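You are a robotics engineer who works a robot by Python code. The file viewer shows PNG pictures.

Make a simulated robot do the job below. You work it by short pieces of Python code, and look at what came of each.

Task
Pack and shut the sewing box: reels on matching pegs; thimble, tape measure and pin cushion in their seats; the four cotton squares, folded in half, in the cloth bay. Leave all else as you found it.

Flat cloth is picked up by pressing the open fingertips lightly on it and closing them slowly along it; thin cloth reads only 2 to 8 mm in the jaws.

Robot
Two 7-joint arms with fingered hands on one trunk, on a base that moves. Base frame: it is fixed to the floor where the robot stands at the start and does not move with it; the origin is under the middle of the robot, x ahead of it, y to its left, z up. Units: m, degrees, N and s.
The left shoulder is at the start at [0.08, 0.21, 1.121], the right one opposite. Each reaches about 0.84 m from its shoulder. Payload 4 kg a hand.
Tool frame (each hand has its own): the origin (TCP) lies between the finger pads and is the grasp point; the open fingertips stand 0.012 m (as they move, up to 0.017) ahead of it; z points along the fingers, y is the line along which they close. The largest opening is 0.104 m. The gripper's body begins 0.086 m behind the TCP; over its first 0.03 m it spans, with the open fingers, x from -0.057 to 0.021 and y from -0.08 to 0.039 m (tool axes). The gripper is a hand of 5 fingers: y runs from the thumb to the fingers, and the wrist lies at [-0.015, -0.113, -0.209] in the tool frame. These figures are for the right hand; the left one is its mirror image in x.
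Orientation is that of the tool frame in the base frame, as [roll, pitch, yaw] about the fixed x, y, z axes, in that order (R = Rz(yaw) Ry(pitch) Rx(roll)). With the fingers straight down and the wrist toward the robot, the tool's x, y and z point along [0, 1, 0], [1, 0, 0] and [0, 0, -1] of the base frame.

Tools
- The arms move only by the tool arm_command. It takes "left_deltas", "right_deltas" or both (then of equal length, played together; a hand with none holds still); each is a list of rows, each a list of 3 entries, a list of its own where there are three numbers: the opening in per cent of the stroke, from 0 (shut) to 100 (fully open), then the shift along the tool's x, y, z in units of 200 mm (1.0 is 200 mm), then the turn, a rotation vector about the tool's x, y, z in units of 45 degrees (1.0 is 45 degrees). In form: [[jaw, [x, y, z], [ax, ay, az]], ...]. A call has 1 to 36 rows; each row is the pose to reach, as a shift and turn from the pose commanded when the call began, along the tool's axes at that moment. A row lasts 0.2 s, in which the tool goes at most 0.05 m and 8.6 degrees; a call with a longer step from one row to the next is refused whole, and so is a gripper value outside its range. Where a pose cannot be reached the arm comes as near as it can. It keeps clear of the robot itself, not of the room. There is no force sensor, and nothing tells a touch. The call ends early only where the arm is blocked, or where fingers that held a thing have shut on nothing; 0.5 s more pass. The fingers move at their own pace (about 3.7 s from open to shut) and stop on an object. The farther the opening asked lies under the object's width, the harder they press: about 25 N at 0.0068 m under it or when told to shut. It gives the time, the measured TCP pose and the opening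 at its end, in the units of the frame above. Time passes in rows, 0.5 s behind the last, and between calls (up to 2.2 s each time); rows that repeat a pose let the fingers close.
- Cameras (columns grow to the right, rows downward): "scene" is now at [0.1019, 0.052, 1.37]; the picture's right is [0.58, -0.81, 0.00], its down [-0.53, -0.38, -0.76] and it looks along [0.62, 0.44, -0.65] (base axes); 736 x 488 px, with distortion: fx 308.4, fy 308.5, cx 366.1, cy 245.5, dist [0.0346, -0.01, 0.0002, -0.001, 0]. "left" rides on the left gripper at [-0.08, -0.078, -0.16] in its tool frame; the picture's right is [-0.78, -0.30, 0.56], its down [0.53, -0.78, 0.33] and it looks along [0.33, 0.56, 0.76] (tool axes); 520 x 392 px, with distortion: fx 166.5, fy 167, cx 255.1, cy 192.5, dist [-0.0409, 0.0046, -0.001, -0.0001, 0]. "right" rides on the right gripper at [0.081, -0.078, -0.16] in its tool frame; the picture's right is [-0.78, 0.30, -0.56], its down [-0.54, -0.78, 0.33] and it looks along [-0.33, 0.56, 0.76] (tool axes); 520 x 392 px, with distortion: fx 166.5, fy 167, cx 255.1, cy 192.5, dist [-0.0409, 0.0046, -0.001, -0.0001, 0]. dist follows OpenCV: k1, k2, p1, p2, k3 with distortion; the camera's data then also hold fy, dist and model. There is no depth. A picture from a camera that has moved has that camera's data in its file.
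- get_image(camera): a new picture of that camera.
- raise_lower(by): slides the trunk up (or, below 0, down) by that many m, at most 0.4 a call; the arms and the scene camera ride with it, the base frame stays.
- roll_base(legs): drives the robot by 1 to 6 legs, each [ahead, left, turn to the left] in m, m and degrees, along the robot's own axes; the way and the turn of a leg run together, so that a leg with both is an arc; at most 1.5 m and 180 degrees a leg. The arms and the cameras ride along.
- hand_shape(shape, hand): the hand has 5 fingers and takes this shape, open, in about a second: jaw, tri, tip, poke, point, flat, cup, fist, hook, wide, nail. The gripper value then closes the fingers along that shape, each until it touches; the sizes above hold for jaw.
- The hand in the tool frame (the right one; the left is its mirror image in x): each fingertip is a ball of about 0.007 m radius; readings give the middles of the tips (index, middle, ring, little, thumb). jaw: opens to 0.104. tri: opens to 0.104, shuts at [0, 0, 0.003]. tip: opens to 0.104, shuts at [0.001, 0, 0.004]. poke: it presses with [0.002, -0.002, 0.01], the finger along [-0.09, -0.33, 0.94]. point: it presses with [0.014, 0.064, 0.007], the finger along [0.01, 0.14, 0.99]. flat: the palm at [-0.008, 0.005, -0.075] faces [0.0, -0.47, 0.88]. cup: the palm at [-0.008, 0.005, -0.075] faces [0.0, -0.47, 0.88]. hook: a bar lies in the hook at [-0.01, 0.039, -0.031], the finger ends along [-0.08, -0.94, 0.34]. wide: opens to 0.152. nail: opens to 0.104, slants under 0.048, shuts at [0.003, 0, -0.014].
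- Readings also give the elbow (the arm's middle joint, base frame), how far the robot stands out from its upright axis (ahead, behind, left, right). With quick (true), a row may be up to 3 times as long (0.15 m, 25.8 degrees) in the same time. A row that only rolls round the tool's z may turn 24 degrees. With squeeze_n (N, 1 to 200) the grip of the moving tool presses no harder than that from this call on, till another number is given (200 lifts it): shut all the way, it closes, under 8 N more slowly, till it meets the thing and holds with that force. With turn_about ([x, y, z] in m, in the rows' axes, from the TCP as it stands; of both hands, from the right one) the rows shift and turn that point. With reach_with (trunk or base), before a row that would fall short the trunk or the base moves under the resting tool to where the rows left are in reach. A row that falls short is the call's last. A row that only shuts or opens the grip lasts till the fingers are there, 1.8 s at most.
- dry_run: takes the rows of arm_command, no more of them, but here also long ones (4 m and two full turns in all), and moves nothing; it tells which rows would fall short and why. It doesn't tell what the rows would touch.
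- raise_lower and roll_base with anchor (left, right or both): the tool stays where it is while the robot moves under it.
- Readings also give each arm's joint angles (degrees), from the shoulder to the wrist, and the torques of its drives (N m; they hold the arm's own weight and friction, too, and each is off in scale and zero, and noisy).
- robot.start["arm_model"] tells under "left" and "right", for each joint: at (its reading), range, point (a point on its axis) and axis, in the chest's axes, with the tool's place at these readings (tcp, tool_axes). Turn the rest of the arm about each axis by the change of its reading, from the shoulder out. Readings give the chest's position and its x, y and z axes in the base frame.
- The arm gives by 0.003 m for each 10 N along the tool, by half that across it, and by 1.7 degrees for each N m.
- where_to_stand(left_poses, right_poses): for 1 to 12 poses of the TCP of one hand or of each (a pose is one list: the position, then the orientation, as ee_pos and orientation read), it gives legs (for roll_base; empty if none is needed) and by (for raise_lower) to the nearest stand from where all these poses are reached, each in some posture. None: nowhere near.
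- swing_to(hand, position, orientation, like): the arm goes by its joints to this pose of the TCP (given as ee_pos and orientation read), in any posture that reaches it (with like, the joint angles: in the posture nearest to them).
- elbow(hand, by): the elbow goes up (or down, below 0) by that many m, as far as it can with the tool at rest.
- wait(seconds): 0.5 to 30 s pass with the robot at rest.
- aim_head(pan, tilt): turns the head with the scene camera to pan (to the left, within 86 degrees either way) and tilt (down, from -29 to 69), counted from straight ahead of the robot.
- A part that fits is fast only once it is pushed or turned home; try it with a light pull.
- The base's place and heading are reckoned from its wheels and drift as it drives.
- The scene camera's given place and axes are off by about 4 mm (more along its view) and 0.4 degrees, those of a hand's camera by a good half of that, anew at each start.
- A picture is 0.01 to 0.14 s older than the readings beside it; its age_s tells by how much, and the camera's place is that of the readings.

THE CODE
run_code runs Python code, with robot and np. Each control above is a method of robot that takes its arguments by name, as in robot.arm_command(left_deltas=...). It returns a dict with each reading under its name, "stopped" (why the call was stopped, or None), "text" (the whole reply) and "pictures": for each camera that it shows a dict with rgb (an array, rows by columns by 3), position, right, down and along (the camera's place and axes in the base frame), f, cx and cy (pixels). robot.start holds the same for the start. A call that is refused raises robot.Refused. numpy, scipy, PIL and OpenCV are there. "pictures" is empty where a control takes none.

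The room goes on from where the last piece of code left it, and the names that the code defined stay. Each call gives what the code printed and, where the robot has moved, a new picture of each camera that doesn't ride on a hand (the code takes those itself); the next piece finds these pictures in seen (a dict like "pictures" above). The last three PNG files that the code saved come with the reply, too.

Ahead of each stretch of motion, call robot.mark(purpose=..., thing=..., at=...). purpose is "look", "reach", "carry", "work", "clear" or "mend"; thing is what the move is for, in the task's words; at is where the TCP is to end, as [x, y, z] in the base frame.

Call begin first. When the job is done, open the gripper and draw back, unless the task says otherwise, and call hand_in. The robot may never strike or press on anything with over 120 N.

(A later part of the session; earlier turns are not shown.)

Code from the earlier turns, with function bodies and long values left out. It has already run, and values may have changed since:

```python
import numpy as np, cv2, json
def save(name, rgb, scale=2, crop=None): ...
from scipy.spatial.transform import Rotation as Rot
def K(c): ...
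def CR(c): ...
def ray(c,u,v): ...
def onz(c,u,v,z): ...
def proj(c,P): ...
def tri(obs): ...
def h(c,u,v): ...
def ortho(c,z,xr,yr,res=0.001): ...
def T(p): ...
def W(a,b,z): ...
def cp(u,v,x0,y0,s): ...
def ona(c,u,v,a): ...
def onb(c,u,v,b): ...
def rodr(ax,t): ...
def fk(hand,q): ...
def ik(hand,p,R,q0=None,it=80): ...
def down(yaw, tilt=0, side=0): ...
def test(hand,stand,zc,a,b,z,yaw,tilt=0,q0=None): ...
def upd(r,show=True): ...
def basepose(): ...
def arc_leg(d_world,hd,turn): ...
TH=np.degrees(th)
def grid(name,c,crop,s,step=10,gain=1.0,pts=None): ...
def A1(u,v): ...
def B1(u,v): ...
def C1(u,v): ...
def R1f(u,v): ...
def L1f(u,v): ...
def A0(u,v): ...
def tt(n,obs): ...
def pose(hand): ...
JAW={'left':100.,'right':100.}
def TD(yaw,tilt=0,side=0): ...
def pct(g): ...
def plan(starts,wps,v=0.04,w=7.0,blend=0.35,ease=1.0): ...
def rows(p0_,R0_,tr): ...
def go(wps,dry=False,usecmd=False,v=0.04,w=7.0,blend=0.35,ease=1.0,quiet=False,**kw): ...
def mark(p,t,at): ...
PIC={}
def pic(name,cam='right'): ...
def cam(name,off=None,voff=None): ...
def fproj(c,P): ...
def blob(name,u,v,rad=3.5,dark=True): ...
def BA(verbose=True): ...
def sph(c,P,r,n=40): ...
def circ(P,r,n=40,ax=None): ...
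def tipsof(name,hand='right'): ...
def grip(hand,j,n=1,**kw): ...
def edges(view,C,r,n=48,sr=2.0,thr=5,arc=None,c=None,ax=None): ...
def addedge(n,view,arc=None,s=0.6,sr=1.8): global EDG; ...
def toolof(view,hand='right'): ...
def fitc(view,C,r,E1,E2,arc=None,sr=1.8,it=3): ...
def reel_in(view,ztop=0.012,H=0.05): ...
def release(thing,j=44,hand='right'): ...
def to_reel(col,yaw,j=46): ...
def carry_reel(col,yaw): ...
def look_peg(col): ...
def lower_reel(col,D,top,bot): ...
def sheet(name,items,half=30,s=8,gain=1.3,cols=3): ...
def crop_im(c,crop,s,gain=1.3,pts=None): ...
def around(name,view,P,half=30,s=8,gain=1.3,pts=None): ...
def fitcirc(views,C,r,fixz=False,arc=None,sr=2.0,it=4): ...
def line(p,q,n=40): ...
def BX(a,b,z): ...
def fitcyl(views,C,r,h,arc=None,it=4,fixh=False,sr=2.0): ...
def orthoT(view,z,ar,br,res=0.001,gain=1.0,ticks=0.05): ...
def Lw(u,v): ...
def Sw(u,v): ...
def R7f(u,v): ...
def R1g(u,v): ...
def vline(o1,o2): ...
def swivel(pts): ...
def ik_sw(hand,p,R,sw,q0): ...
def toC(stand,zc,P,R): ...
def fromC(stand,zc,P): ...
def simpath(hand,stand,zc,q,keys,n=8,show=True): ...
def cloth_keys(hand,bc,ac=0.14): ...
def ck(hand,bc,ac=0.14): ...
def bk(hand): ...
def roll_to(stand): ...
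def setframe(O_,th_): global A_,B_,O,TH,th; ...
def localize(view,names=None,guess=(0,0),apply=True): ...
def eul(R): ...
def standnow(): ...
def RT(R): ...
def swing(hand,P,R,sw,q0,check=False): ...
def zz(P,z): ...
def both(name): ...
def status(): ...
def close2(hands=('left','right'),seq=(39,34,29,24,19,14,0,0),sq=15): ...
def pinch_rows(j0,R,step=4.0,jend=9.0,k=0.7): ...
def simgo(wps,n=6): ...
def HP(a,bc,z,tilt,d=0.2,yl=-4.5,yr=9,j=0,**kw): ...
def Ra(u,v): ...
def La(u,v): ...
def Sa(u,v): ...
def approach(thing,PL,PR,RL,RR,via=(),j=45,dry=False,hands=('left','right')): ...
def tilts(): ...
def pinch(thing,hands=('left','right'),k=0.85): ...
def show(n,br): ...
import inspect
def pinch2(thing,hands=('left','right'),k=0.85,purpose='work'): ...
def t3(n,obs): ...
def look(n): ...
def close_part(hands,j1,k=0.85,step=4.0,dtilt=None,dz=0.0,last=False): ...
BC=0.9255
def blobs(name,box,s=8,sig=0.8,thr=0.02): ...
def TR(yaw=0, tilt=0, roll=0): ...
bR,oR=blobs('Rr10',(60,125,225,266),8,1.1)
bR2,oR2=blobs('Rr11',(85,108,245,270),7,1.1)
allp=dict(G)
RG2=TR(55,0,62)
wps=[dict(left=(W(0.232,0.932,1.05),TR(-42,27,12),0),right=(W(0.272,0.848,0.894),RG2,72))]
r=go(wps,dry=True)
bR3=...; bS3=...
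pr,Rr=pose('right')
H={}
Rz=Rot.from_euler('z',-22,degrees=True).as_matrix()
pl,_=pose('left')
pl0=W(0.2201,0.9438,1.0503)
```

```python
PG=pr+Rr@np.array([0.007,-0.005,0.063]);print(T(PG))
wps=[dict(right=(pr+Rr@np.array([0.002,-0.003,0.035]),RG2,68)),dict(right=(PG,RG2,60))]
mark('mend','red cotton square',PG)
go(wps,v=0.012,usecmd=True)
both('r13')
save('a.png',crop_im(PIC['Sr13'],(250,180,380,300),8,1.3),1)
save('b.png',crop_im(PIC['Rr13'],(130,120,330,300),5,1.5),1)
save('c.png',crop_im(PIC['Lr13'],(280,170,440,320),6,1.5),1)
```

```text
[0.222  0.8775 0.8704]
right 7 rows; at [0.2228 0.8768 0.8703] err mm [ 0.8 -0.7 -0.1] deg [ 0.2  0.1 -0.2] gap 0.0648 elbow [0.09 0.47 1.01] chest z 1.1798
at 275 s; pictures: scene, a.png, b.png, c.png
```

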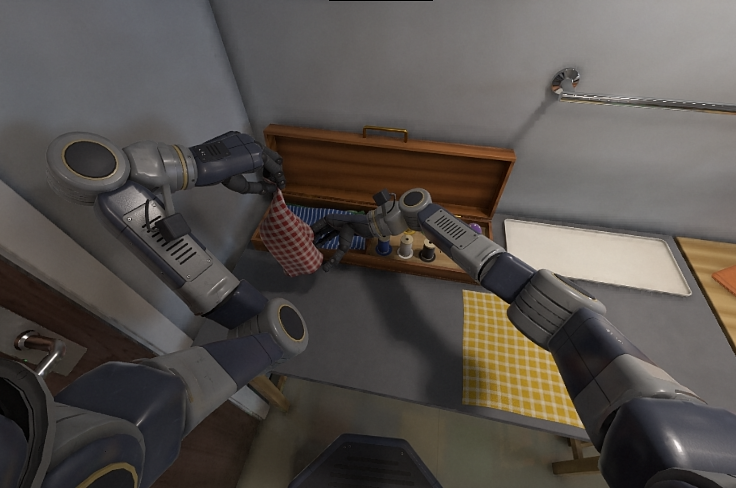

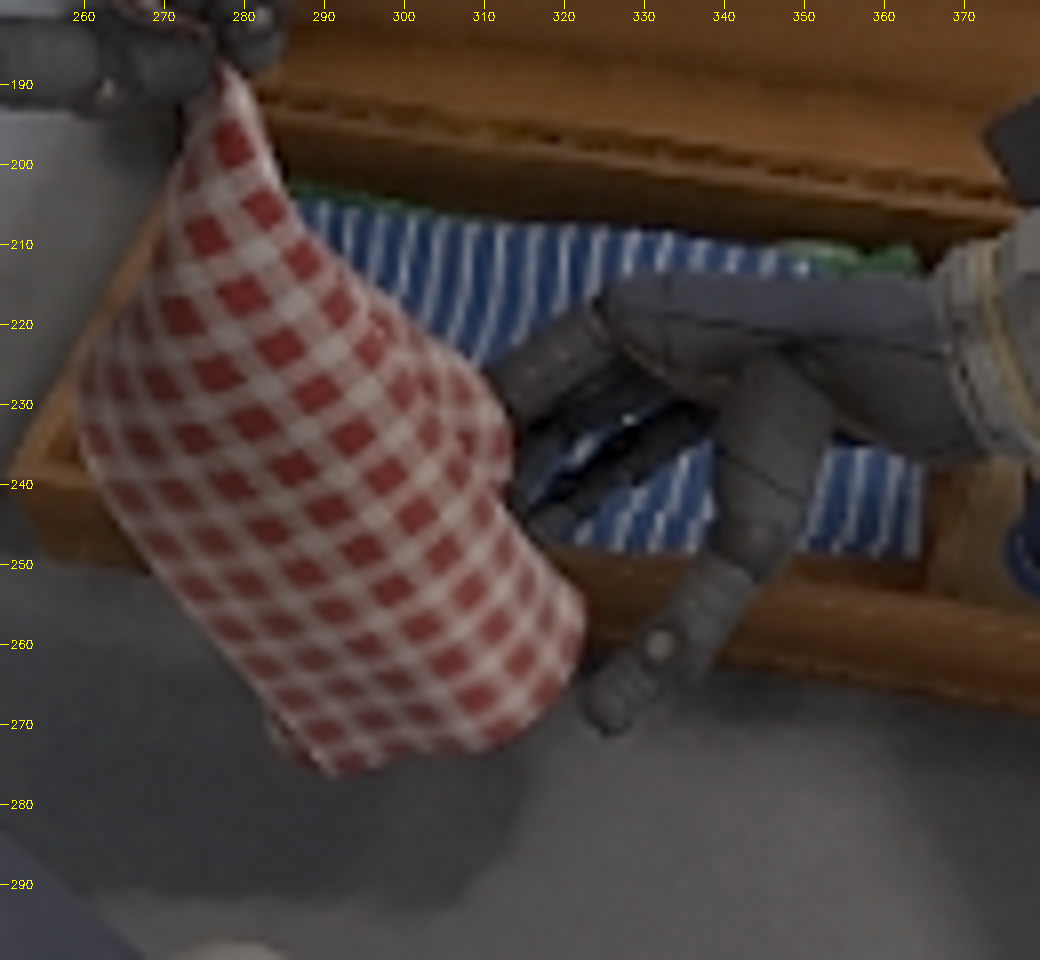

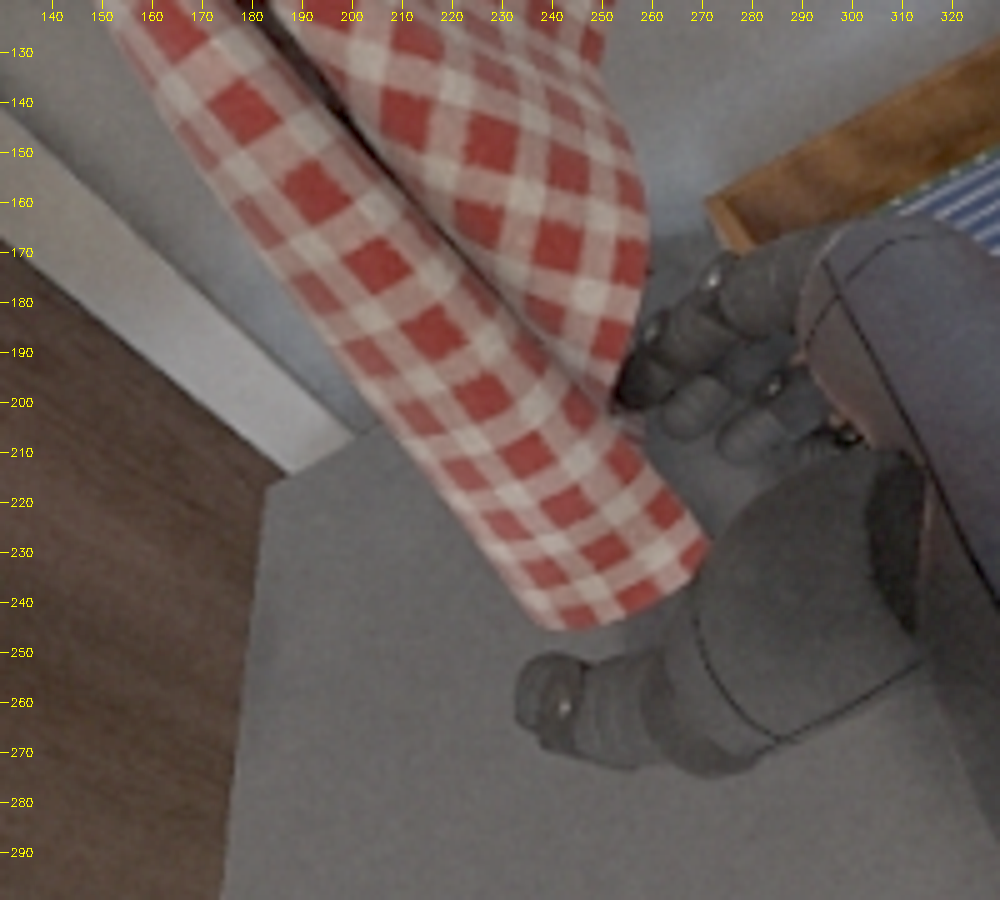

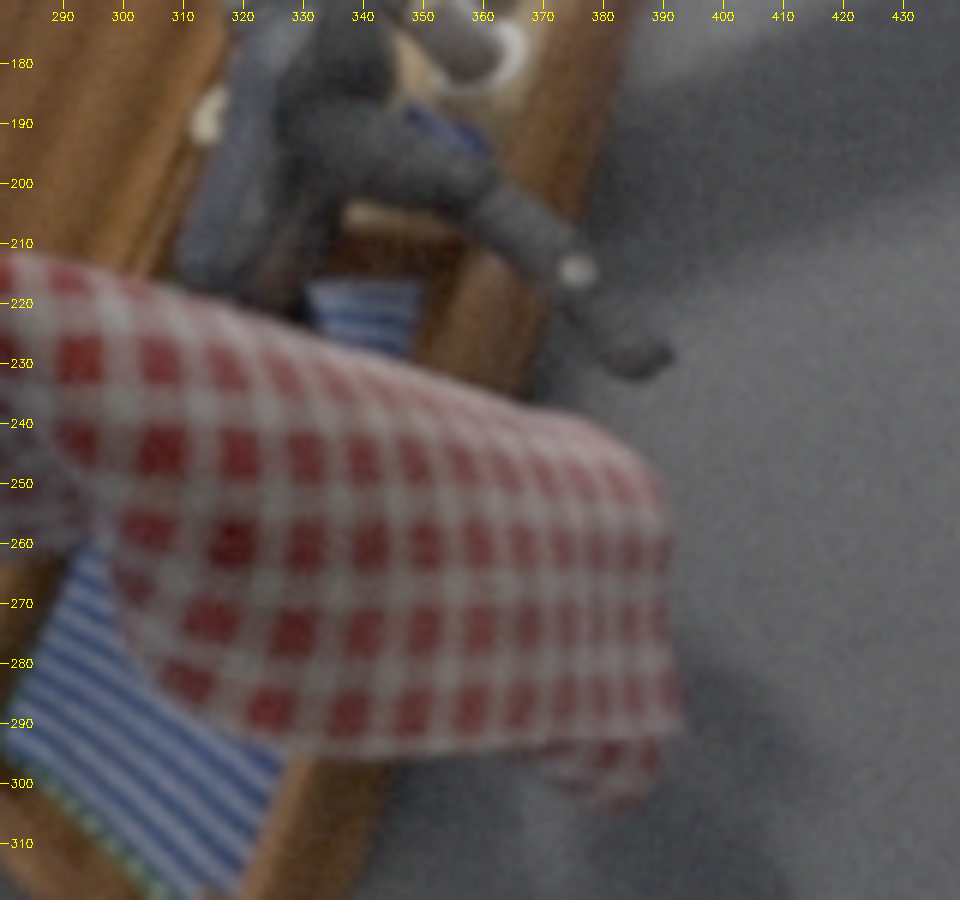

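```python
rw=[[float(j),[0,0,0],[0,0,0]] for j in (54,48,42,36,30,24,18,12,0,0)]
upd(robot.arm_command(right_deltas=rw,squeeze_n=15));JAW['right']=0.
status()
both('r14')
save('a.png',crop_im(PIC['Sr14'],(250,180,380,300),8,1.3),1)
save('b.png',crop_im(PIC['Rr14'],(130,120,330,300),5,1.5),1)
save('c.png',crop_im(PIC['Lr14'],(280,170,440,320),6,1.5),1)
```

```text
left tcp [0.2318 0.9318 1.0495] cmd z 1.05 gap 0.0047 tips(tool) [[-0.0064, 0.0111, 0.004], [0.0114, 0.0075, 0.002], [-0.0019, -0.0013, 0.0007]] tip z [1.0496 1.0534 1.0479] tau [-0.13, 9.67, -1.1, 2.82, 0.79, 0.88, 0.06]
right tcp [0.2231 0.8774 0.8703] cmd z 0.8704 gap 0.0101 tips(tool) [[0.0061, 0.011, 0.0029], [-0.0109, 0.0101, 0.0015], [-0.0002, -0.0024, -0.0006]] tip z [0.8744 0.86   0.8704] tau [-0.14, 11.29, 3.02, 4.94, 1.11, -0.08, -0.08]
at 281 s; pictures: scene, a.png, b.png, c.png
```

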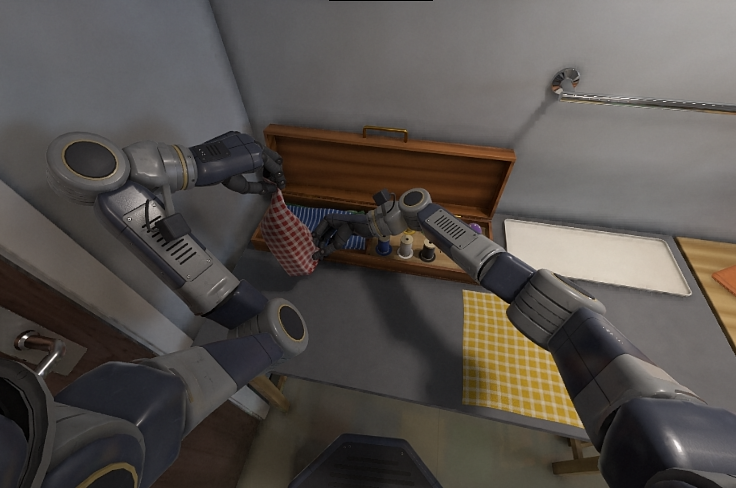

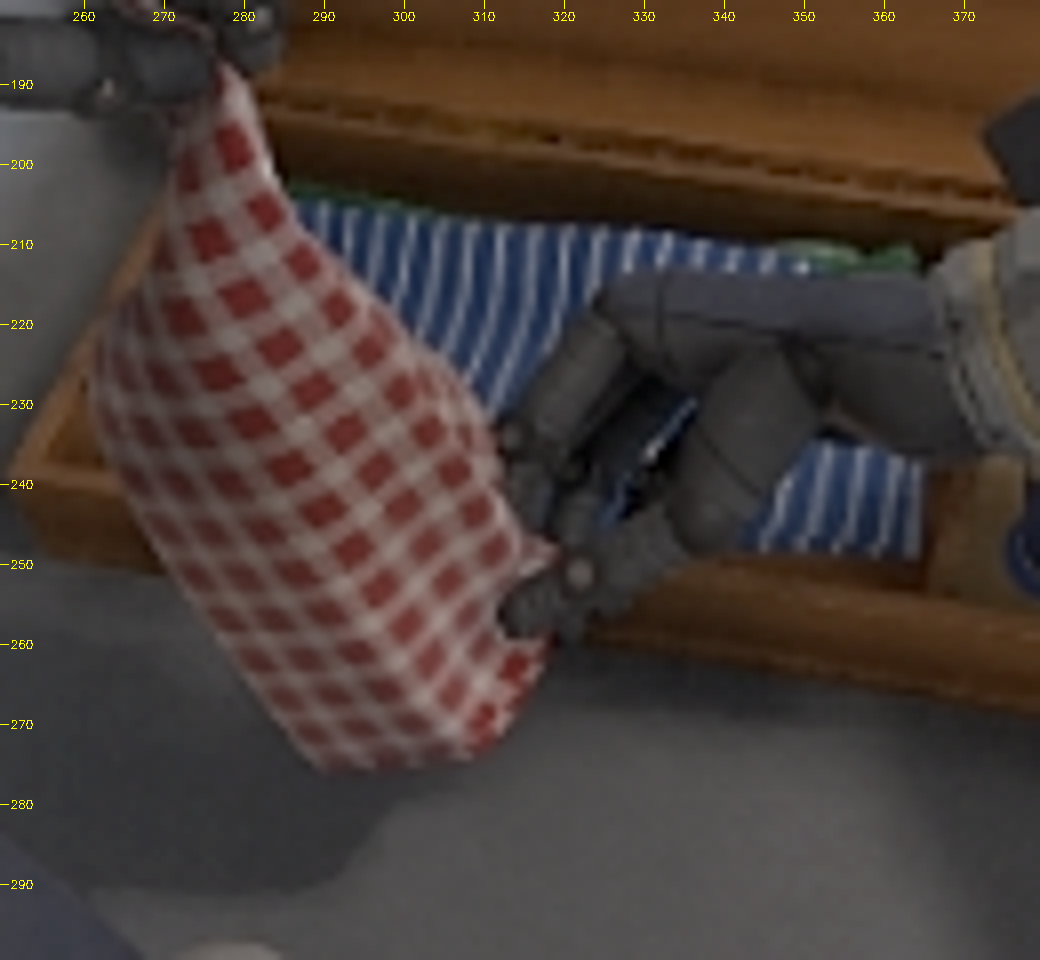

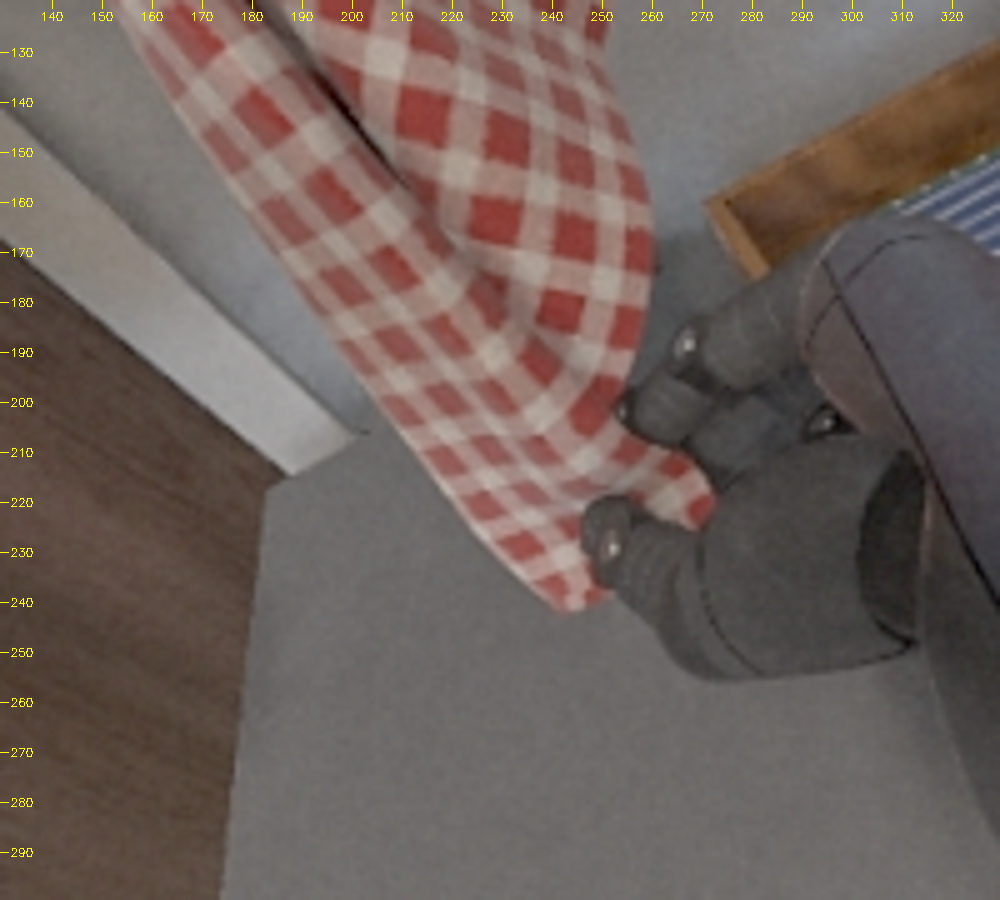

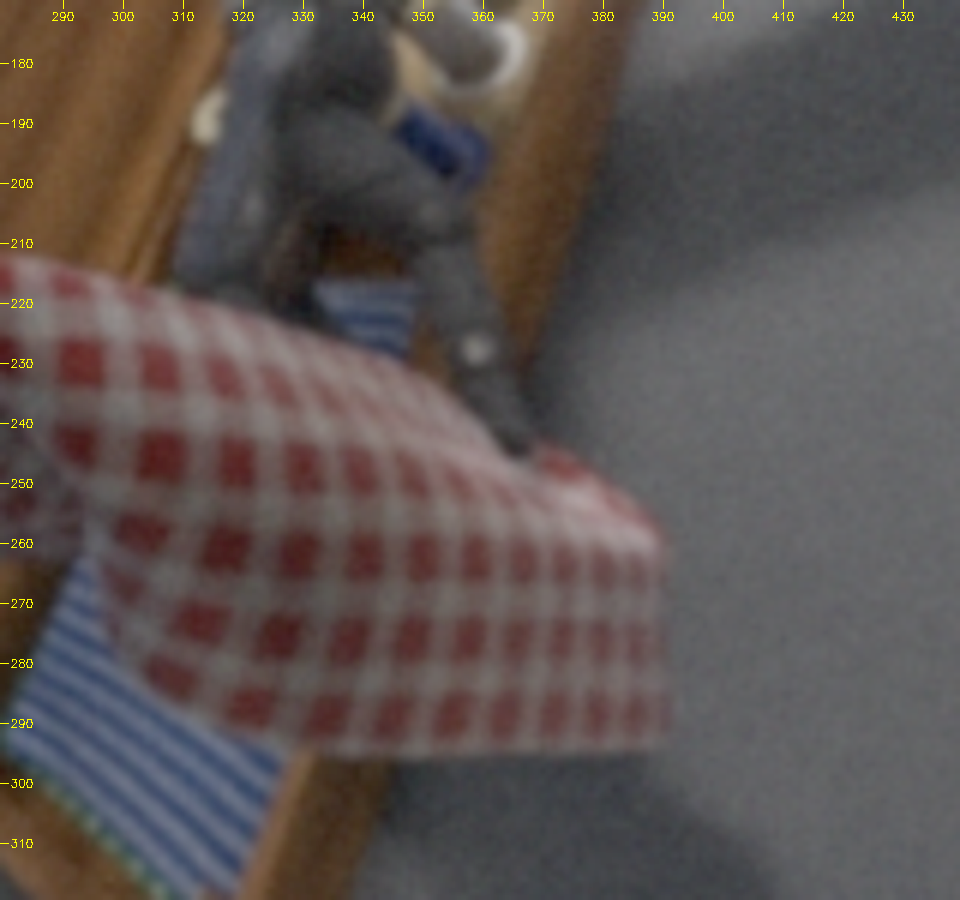

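```python
pl,_=pose('left');pr,_=pose('right');tl,tr_=T(pl),T(pr)
c0=(tl+tr_)/2;d0=np.linalg.norm(tl-tr_);el0=np.degrees(np.arctan2(tl[2]-tr_[2],tl[1]-tr_[1]));print(c0,d0,el0)
D=0.19;c1=np.array([0.245,BC,0.962])
wps=[]
for s in (0.25,0.5,0.75,1.0):
    el=np.radians(el0*(1-s));c=c0+(c1-c0)*s;dd=d0+(D-d0)*s-0.004*np.sin(np.pi*s)
    u=np.array([0.045*(1-s)+0.0127*s,np.cos(el),np.sin(el)]);u/=np.linalg.norm(u)
    sy=min(1,s*1.15)
    Rl=TR(-42+35*sy,27-14*s,12*(1-s));Rr_=TR(55-44*sy,13*s,62*(1-s))
    Pl=W(*(c+u*dd/2));Pr=W(*(c-u*dd/2))
    wps.append(dict(left=(Pl,Rl,0),right=(Pr,Rr_,0)))
    cl=Pl+Rl@np.array([-0.08,-0.078,-0.16]);cr=Pr+Rr_@np.array([0.081,-0.078,-0.16]);print(s,T(cl).round(3),T(cr).round(3),np.linalg.norm(cl-cr).round(3))
simgo(wps)
r=go(wps,dry=True,v=0.015,w=5)
```

```text
[0.2274 0.9046 0.9599] 0.18749570661751175 73.09432911769267
0.25 [0.069 0.952 1.138] [0.202 0.756 1.05 ] 0.253
0.5 [0.086 0.951 1.131] [0.154 0.787 1.076] 0.186
0.75 [0.107 0.949 1.118] [0.128 0.839 1.093] 0.114
1.0 [0.125 0.955 1.1  ] [0.118 0.889 1.1  ] 0.066
Traceback (most recent call last):
  File "code117", line 13, in <module>
    simgo(wps)
    ~~~~~^^^^^
  File "code68", line 13, in simgo
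    p,R=pose(h_);keys=[(T(p),RT(R))]
                             ~~^^^
  File "code48", line 4, in RT
    def RT(R): return Rz(-TH)@R
                      ~~^^^^^
TypeError: 'numpy.ndarray' object is not callable
at 281 s; pictures: none, as the robot has not moved
```

```python
import types
mine={'Rz','H','G','N','D','R0','MT','c0','c1','u','d0','pl0','allp','gS','gR','gL','bS','bR','bL','tl','tr_','el','el0','g2','res','rw','q','o','d','p','e','s','c','key','dd','Rl','Pl','Pr','cl','cr','sy','ob','x','y','v','i','j','k','r','f','a_','b_','t0','h2','q2','nm','ks','kr','yl','yr','rl','LW','RG','PG','oR','oS','oL'}
def names(co):
    s_=set(co.co_names)
    for k_ in co.co_consts:
        if isinstance(k_,types.CodeType): s_|=names(k_)
    return s_
for n_,f_ in list(globals().items()):
    if isinstance(f_,types.FunctionType) and f_.__code__.co_filename.startswith('code'):
        hit=names(f_.__code__)&mine
        if hit: print(n_,hit)
print(TH);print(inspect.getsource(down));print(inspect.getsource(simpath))
```

```text
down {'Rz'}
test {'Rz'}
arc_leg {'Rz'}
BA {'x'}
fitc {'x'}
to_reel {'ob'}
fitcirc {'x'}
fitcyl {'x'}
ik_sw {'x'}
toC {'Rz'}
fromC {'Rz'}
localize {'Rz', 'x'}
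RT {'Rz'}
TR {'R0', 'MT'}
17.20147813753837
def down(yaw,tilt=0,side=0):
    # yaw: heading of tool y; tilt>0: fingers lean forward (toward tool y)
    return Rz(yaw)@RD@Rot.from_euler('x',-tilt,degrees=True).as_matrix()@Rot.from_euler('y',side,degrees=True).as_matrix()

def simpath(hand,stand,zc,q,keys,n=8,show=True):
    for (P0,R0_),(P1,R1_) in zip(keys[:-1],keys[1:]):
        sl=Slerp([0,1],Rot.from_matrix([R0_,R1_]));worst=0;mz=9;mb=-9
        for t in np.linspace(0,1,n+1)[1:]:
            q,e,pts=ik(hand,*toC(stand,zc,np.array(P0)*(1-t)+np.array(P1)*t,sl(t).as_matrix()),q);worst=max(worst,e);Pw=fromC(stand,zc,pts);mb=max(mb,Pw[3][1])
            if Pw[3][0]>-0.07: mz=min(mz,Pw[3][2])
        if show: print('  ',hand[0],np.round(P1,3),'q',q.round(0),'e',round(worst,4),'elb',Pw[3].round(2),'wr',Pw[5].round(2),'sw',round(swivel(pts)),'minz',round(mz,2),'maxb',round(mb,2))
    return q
at 281 s; pictures: none, as the robot has not moved
```

```python
def Rz(deg): return Rot.from_euler('z',deg,degrees=True).as_matrix()
print(np.abs(TR(9,11,0)-TD(9,11)).max())
simgo(wps)
r=go(wps,dry=True,v=0.015,w=5)
```

```text
2.220446049250313e-16
   l [0.235 0.963 1.036] q [  -0.   40.   33.  111.   34. -110.  -53.] e 0.0002 elb [-0.01  0.9   0.94] wr [0.07 1.06 1.18] sw -21 minz 0.94 maxb 0.9
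   l [0.239 0.989 1.016] q [  -1.   38.   33.  110.   26. -106.  -48.] e 0.0 elb [-0.02  0.9   0.93] wr [0.07 1.05 1.17] sw -20 minz 0.93 maxb 0.9
   l [0.243 1.009 0.991] q [  -2.   36.   33.  110.   18. -101.  -42.] e 0.0 elb [-0.03  0.89  0.93] wr [0.08 1.05 1.16] sw -19 minz 0.93 maxb 0.9
   l [0.246 1.02  0.962] q [ -2.  34.  34. 106.  15. -98. -38.] e 0.0001 elb [-0.04  0.89  0.92] wr [0.09 1.05 1.14] sw -18 minz 0.92 maxb 0.89
   r [0.228 0.856 0.885] q [ 19.  60. -84.  71.  98. -36.  12.] e 0.0001 elb [0.09 0.39 1.03] wr [0.24 0.66 1.01] sw -67 minz 1.01 maxb 0.46
   r [0.234 0.841 0.906] q [ 21.  68. -92.  90.  47. -40.  68.] e 0.0001 elb [0.11 0.38 1.07] wr [0.17 0.67 1.07] sw -75 minz 1.04 maxb 0.39
   r [0.239 0.832 0.932] q [ 11.  73. -90.  95.  30. -68.  87.] e 0.0002 elb [0.13 0.43 1.09] wr [0.12 0.73 1.11] sw -77 minz 1.07 maxb 0.43
   r [0.244 0.831 0.962] q [ -2.  81. -90.  90.  32. -87.  87.] e 0.0 elb [0.15 0.49 1.14] wr [0.09 0.79 1.14] sw -84 minz 1.1 maxb 0.49
18 rows; every row is in reach
left fingertips at the last pose, as now bent (base frame): [[0.327, 1.151, 0.961], [0.32, 1.168, 0.961], [0.314, 1.184, 0.963], [0.311, 1.198, 0.976], [0.313, 1.153, 0.961]]
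right fingertips at the last pose, as now bent (base frame): [[0.373, 0.983, 0.96], [0.379, 0.967, 0.961], [0.382, 0.951, 0.962], [0.389, 0.936, 0.975], [0.365, 0.973, 0.962]]
at 281 s; pictures: scene
```

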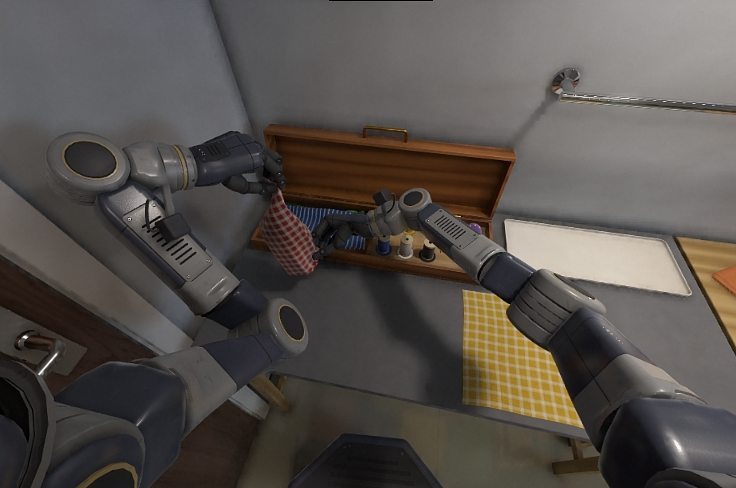

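```python
mark('carry','red cotton square',W(0.40,BC,0.81))
go(wps,v=0.015,w=5,usecmd=True)
status()
look('r15')
```

```text
left 18 rows; at [0.246  1.0206 0.9617] err mm [-0.2  0.1 -0.3] deg [ 0.1 -0.   0. ] gap 0.0047 elbow [-0.04  0.89  0.92] chest z 1.1797
right 18 rows; at [0.2444 0.8299 0.9608] err mm [ 0.6 -0.6 -1.2] deg [-0.   0.1  0.1] gap 0.0036 elbow [0.14 0.49 1.14] chest z 1.1797
left tcp [0.246  1.0206 0.9617] cmd z 0.962 gap 0.0047 tips(tool) [[-0.0064, 0.0111, 0.004], [0.0114, 0.0075, 0.002], [-0.0019, -0.0013, 0.0007]] tip z [0.9603 0.9614 0.9607] tau [0.23, 9.24, -0.8, 3.94, 0.6, 0.89, 0.06]
right tcp [0.2444 0.8299 0.9608] cmd z 0.962 gap 0.0036 tips(tool) [[0.0061, 0.0101, 0.0035], [-0.011, 0.007, 0.0032], [0.0011, 0.0002, 0.0001]] tip z [0.9597 0.9592 0.9607] tau [0.19, 9.84, 4.29, 1.32, -1.29, 0.14, 0.06]
at 286 s; pictures: scene, b.png, a.png
```

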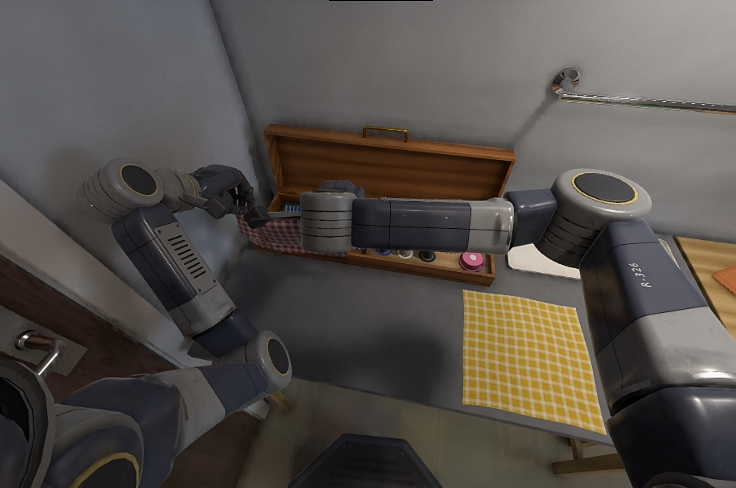

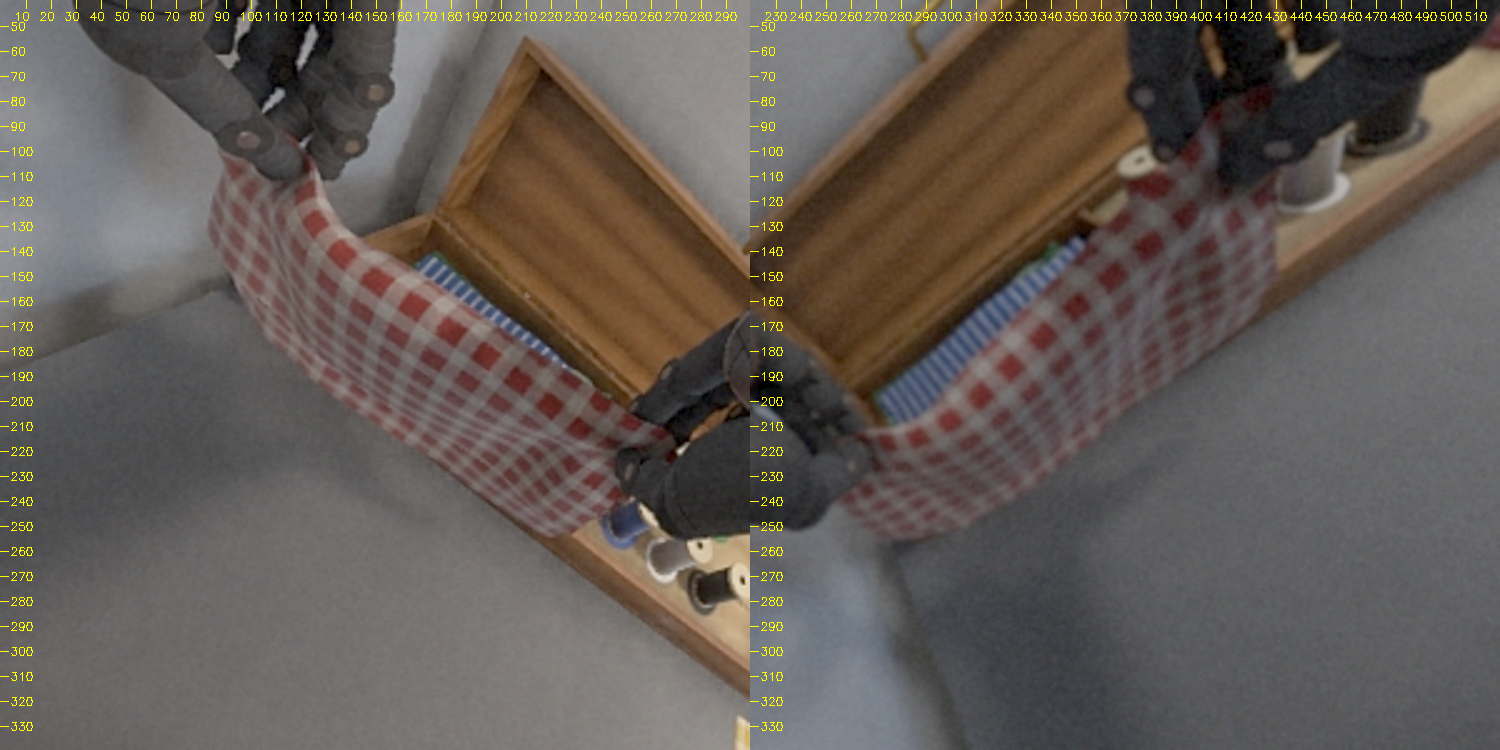

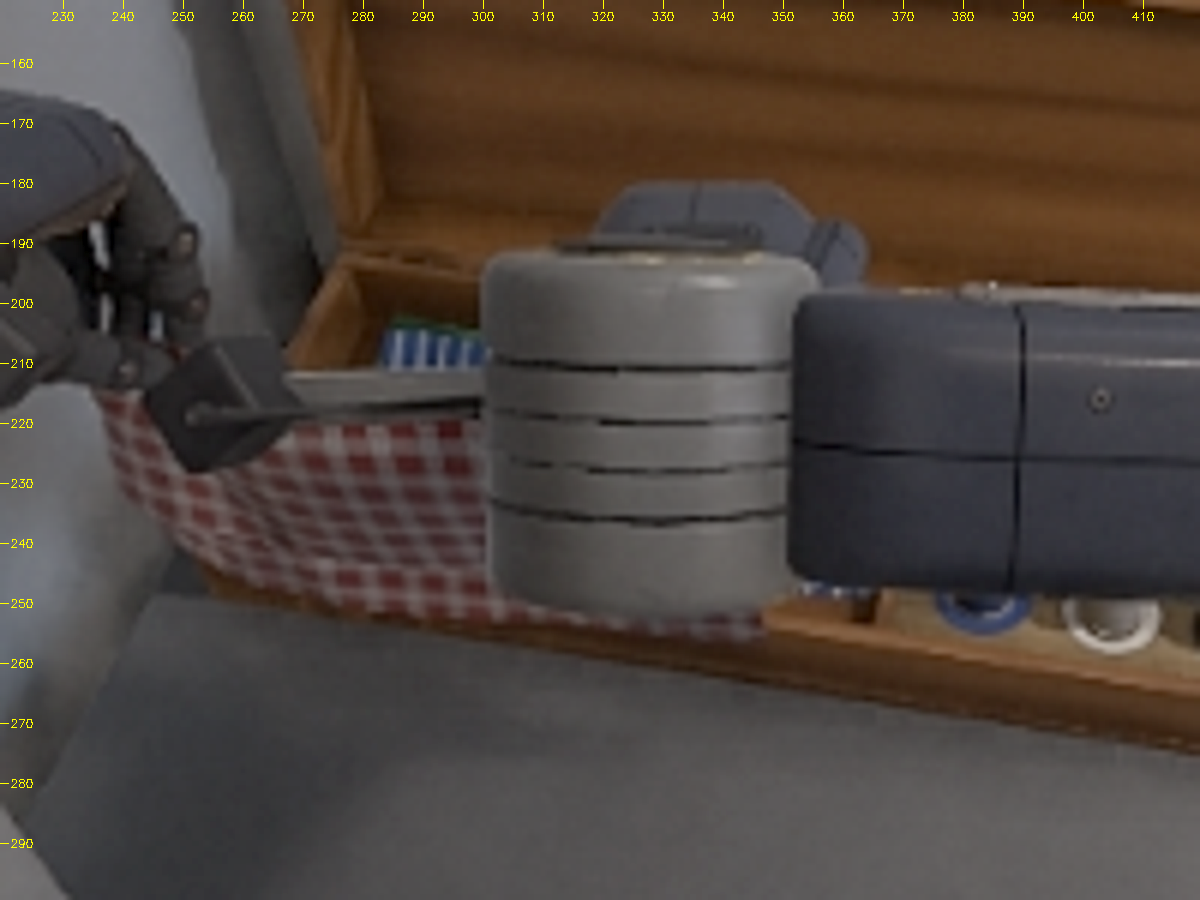

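```python
save('a.png',crop_im(PIC['Rr15'],(70,80,290,280),5.5,1.7),1)
save('b.png',crop_im(PIC['Lr15'],(245,60,455,275),5.5,1.7),1)
t3('near right corner',[('Rr15',221,254),('Lr15',430,148),('Sr15',346,256)])
```

```text
near right corner [0.24   0.8132 0.8721] [0.0055, 0.0084, 0.0065]
at 286 s; pictures: a.png, b.png
```

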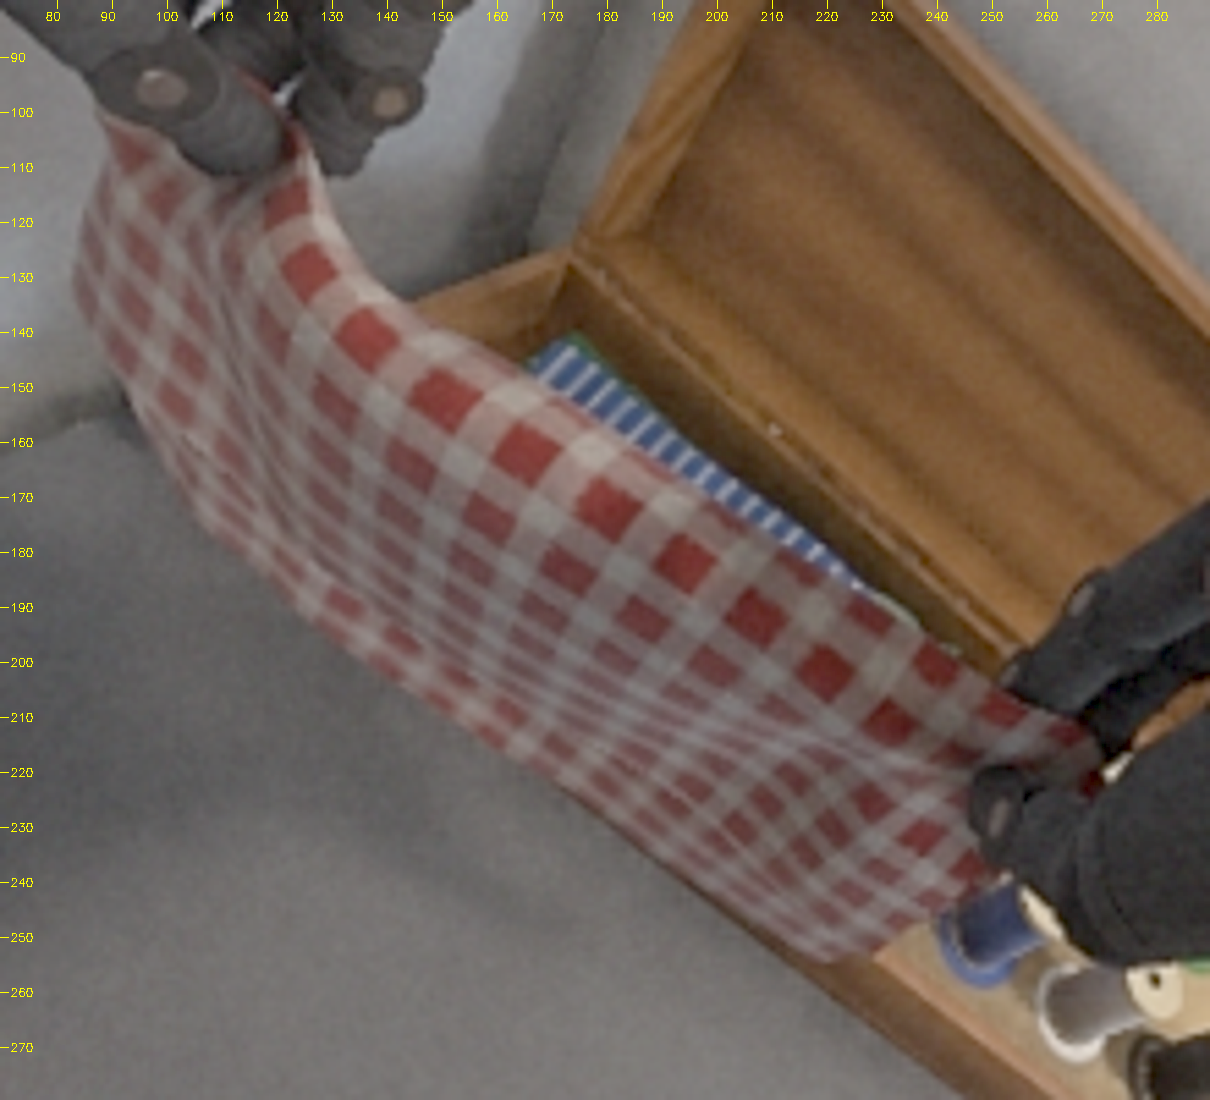

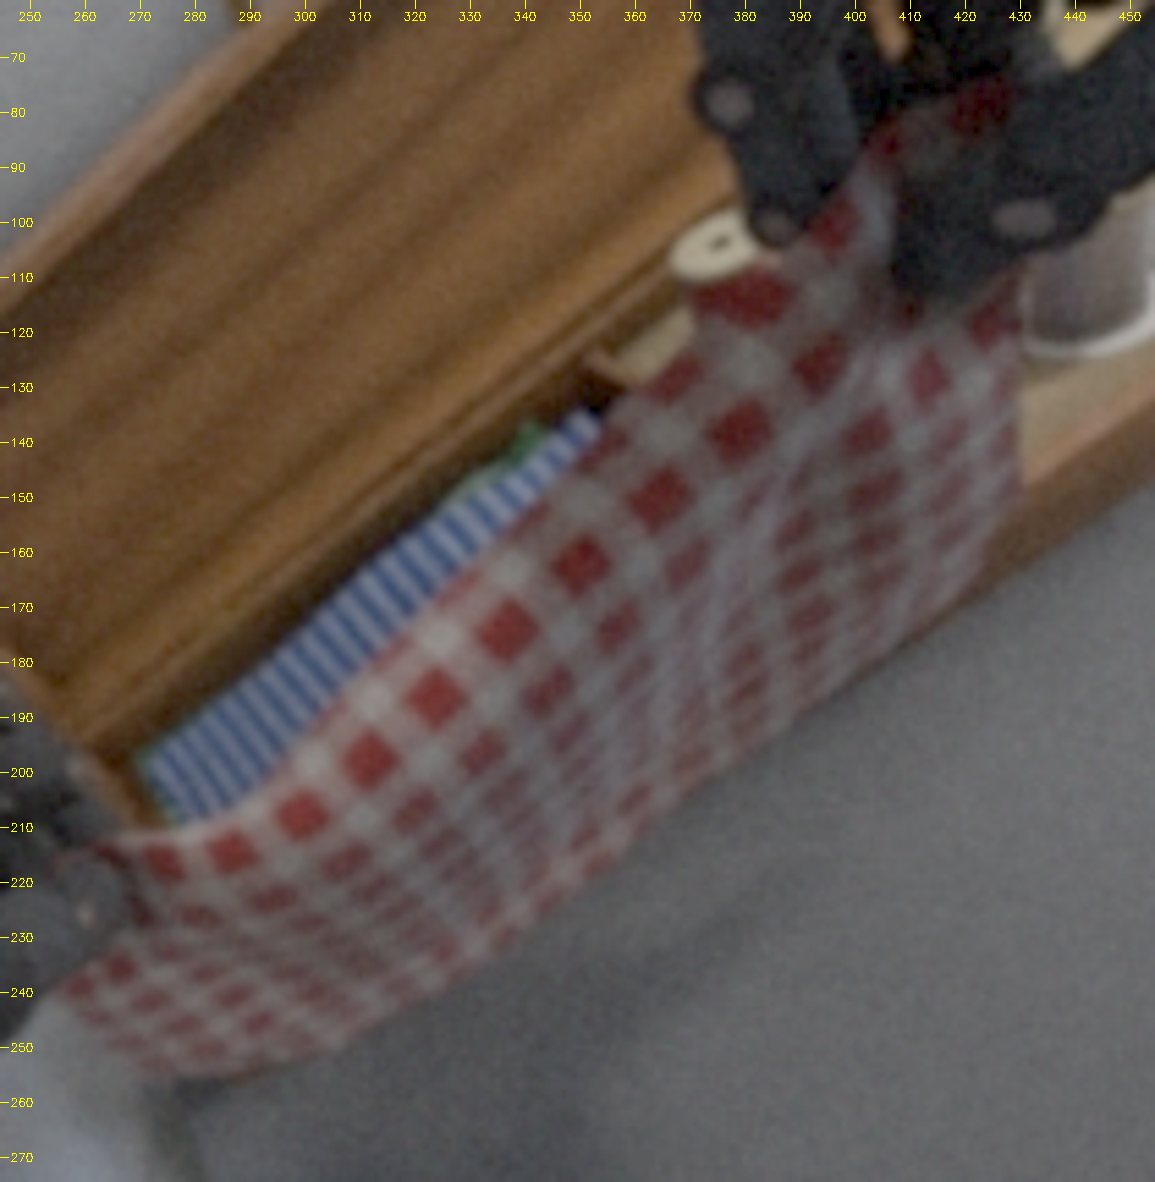

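```python
t3('far right corner',[('Rr15',221,254.5),('Lr15',420,170),('Sr15',346,256)])
t3('far right corner',[('Rr15',221,254.5),('Sr15',346,256)])
t3('far right corner',[('Rr15',221,254.5),('Lr15',420,170)])
t3('near right corner',[('Rr15',229,252),('Lr15',430,148)])
def orthoV(view,a,br,zr,res=0.0005,gain=1.7):
    c=cam(view);zz_=np.arange(zr[1],zr[0],-res);bb=np.arange(br[1],br[0],-res);Z_,B_=np.meshgrid(zz_,bb,indexing='ij')
    P=W(a,0,0)+B_.reshape(-1,1)*(W(0,1,0)-W(0,0,0))+Z_.reshape(-1,1)*np.array([0,0,1.])
    uv=fproj(c,P)
    o=cv2.remap(np.asarray(c['rgb']).astype(np.uint8),uv[:,0].reshape(Z_.shape).astype(np.float32),uv[:,1].reshape(Z_.shape).astype(np.float32),cv2.INTER_CUBIC)
    o=np.ascontiguousarray((255*(o/255.)**(1/gain)).astype(np.uint8))
    for z in np.arange(np.ceil(zr[0]/0.02)*0.02,zr[1],0.02):
        i=int(round((zr[1]-z)/res));cv2.line(o,(0,i),(10,i),(255,255,0),1);cv2.putText(o,'%.2f'%z,(12,i+4),0,0.38,(255,255,0),1)
    for b in np.arange(np.ceil(br[0]/0.05)*0.05,br[1],0.05):
        j=int(round((br[1]-b)/res));cv2.line(o,(j,0),(j,10),(255,255,0),1);cv2.putText(o,'%.2f'%b,(j-14,22),0,0.38,(255,255,0),1)
    return o
save('c.png',np.vstack([orthoV(v+'r15',0.252,(0.77,1.09),(0.78,0.98)) for v in 'RLS']),1)
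```

```text
far right corner [0.2496 0.8158 0.845 ] [0.0058, 0.0059, 0.0016]
far right corner [0.2454 0.8143 0.856 ] [0.0016, 0.0016]
far right corner [0.2665 0.8011 0.8099] [0.0045, 0.0045]
near right corner [0.2413 0.814  0.8854] [0.0007, 0.0007]
at 286 s; pictures: c.png
```

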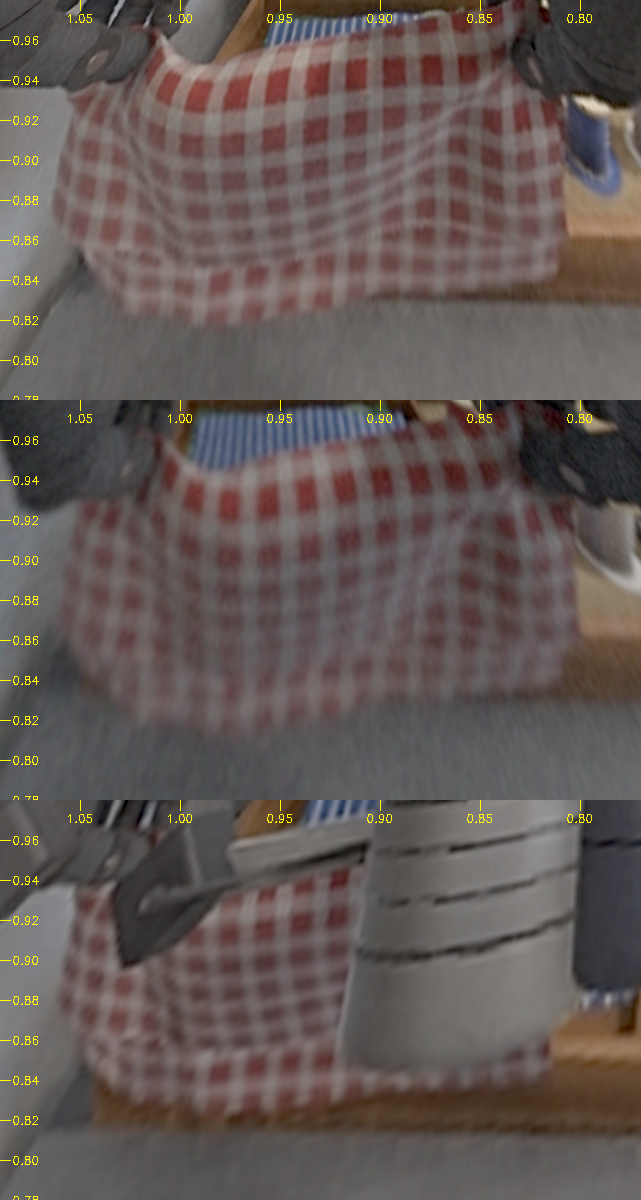

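```python
D=0.195;BC=0.920;kw=dict(d=D,yl=-5.5,yr=9.5)
wps=[HP(0.27,BC,0.978,12,**kw),HP(0.305,BC,0.972,11,**kw),HP(0.31,BC,0.935,10,**kw),HP(0.332,BC,0.905,10,**kw)]
simgo(wps)
go(wps,v=0.015,usecmd=True)
status()
look('r16')
```

```text
l [0.271 1.018 0.978] q [ -2.  39.  30. 102.  11. -97. -35.] e 0.0002 elb [-0.01  0.89  0.94] wr [0.12 1.05 1.16] sw -19 minz 0.92 maxb 0.89
   l [0.306 1.018 0.972] q [ -2.  43.  29.  94.   8. -93. -34.] e 0.0002 elb [0.   0.89 0.95] wr [0.16 1.05 1.16] sw -19 minz 0.94 maxb 0.89
   l [0.311 1.018 0.935] q [ -3.  39.  30.  91.   9. -87. -36.] e 0.0001 elb [-0.01  0.89  0.94] wr [0.17 1.05 1.12] sw -18 minz 0.94 maxb 0.89
   l [0.333 1.018 0.905] q [ -3.  39.  30.  84.   9. -80. -37.] e 0.0002 elb [-0.02  0.89  0.94] wr [0.19 1.05 1.09] sw -18 minz 0.94 maxb 0.89
   r [0.269 0.822 0.978] q [ -0.  84. -88.  86.  36. -85.  84.] e 0.0002 elb [0.15 0.48 1.15] wr [0.12 0.78 1.16] sw -85 minz 1.14 maxb 0.49
   r [0.304 0.822 0.972] q [  0.  84. -88.  79.  37. -80.  79.] e 0.0 elb [0.15 0.48 1.15] wr [0.16 0.78 1.16] sw -85 minz 1.15 maxb 0.48
   r [0.309 0.822 0.935] q [ -0.  80. -90.  77.  35. -76.  80.] e 0.0001 elb [0.15 0.48 1.13] wr [0.17 0.78 1.12] sw -84 minz 1.13 maxb 0.48
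   r [0.331 0.822 0.905] q [ -1.  78. -92.  71.  33. -70.  79.] e 0.0002 elb [0.14 0.49 1.12] wr [0.19 0.78 1.09] sw -84 minz 1.12 maxb 0.49
left 11 rows; at [0.3339 1.0178 0.9045] err mm [ 0.6  0.3 -0.5] deg [-0.3  0.  -0.1] gap 0.0047 elbow [-0.02  0.89  0.93] chest z 1.1801
right 11 rows; at [0.3313 0.822  0.9042] err mm [ 0.5 -0.5 -0.8] deg [ 0.1 -0.2 -0.1] gap 0.0036 elbow [0.14 0.49 1.12] chest z 1.1801
left tcp [0.3339 1.0178 0.9045] cmd z 0.905 gap 0.0047 tips(tool) [[-0.0064, 0.0111, 0.004], [0.0114, 0.0075, 0.002], [-0.0019, -0.0013, 0.0007]] tip z [0.9025 0.9039 0.9036] tau [0.02, 10.92, -1.1, 5.27, 0.51, 0.89, 0.05]
right tcp [0.3313 0.822  0.9042] cmd z 0.905 gap 0.0036 tips(tool) [[0.0061, 0.0101, 0.0035], [-0.011, 0.007, 0.0032], [0.0011, 0.0002, 0.0001]] tip z [0.9025 0.9023 0.9041] tau [-0.02, 11.43, 4.22, 1.4, -1.08, 0.21, 0.03]
at 289 s; pictures: scene, b.png, a.png
```

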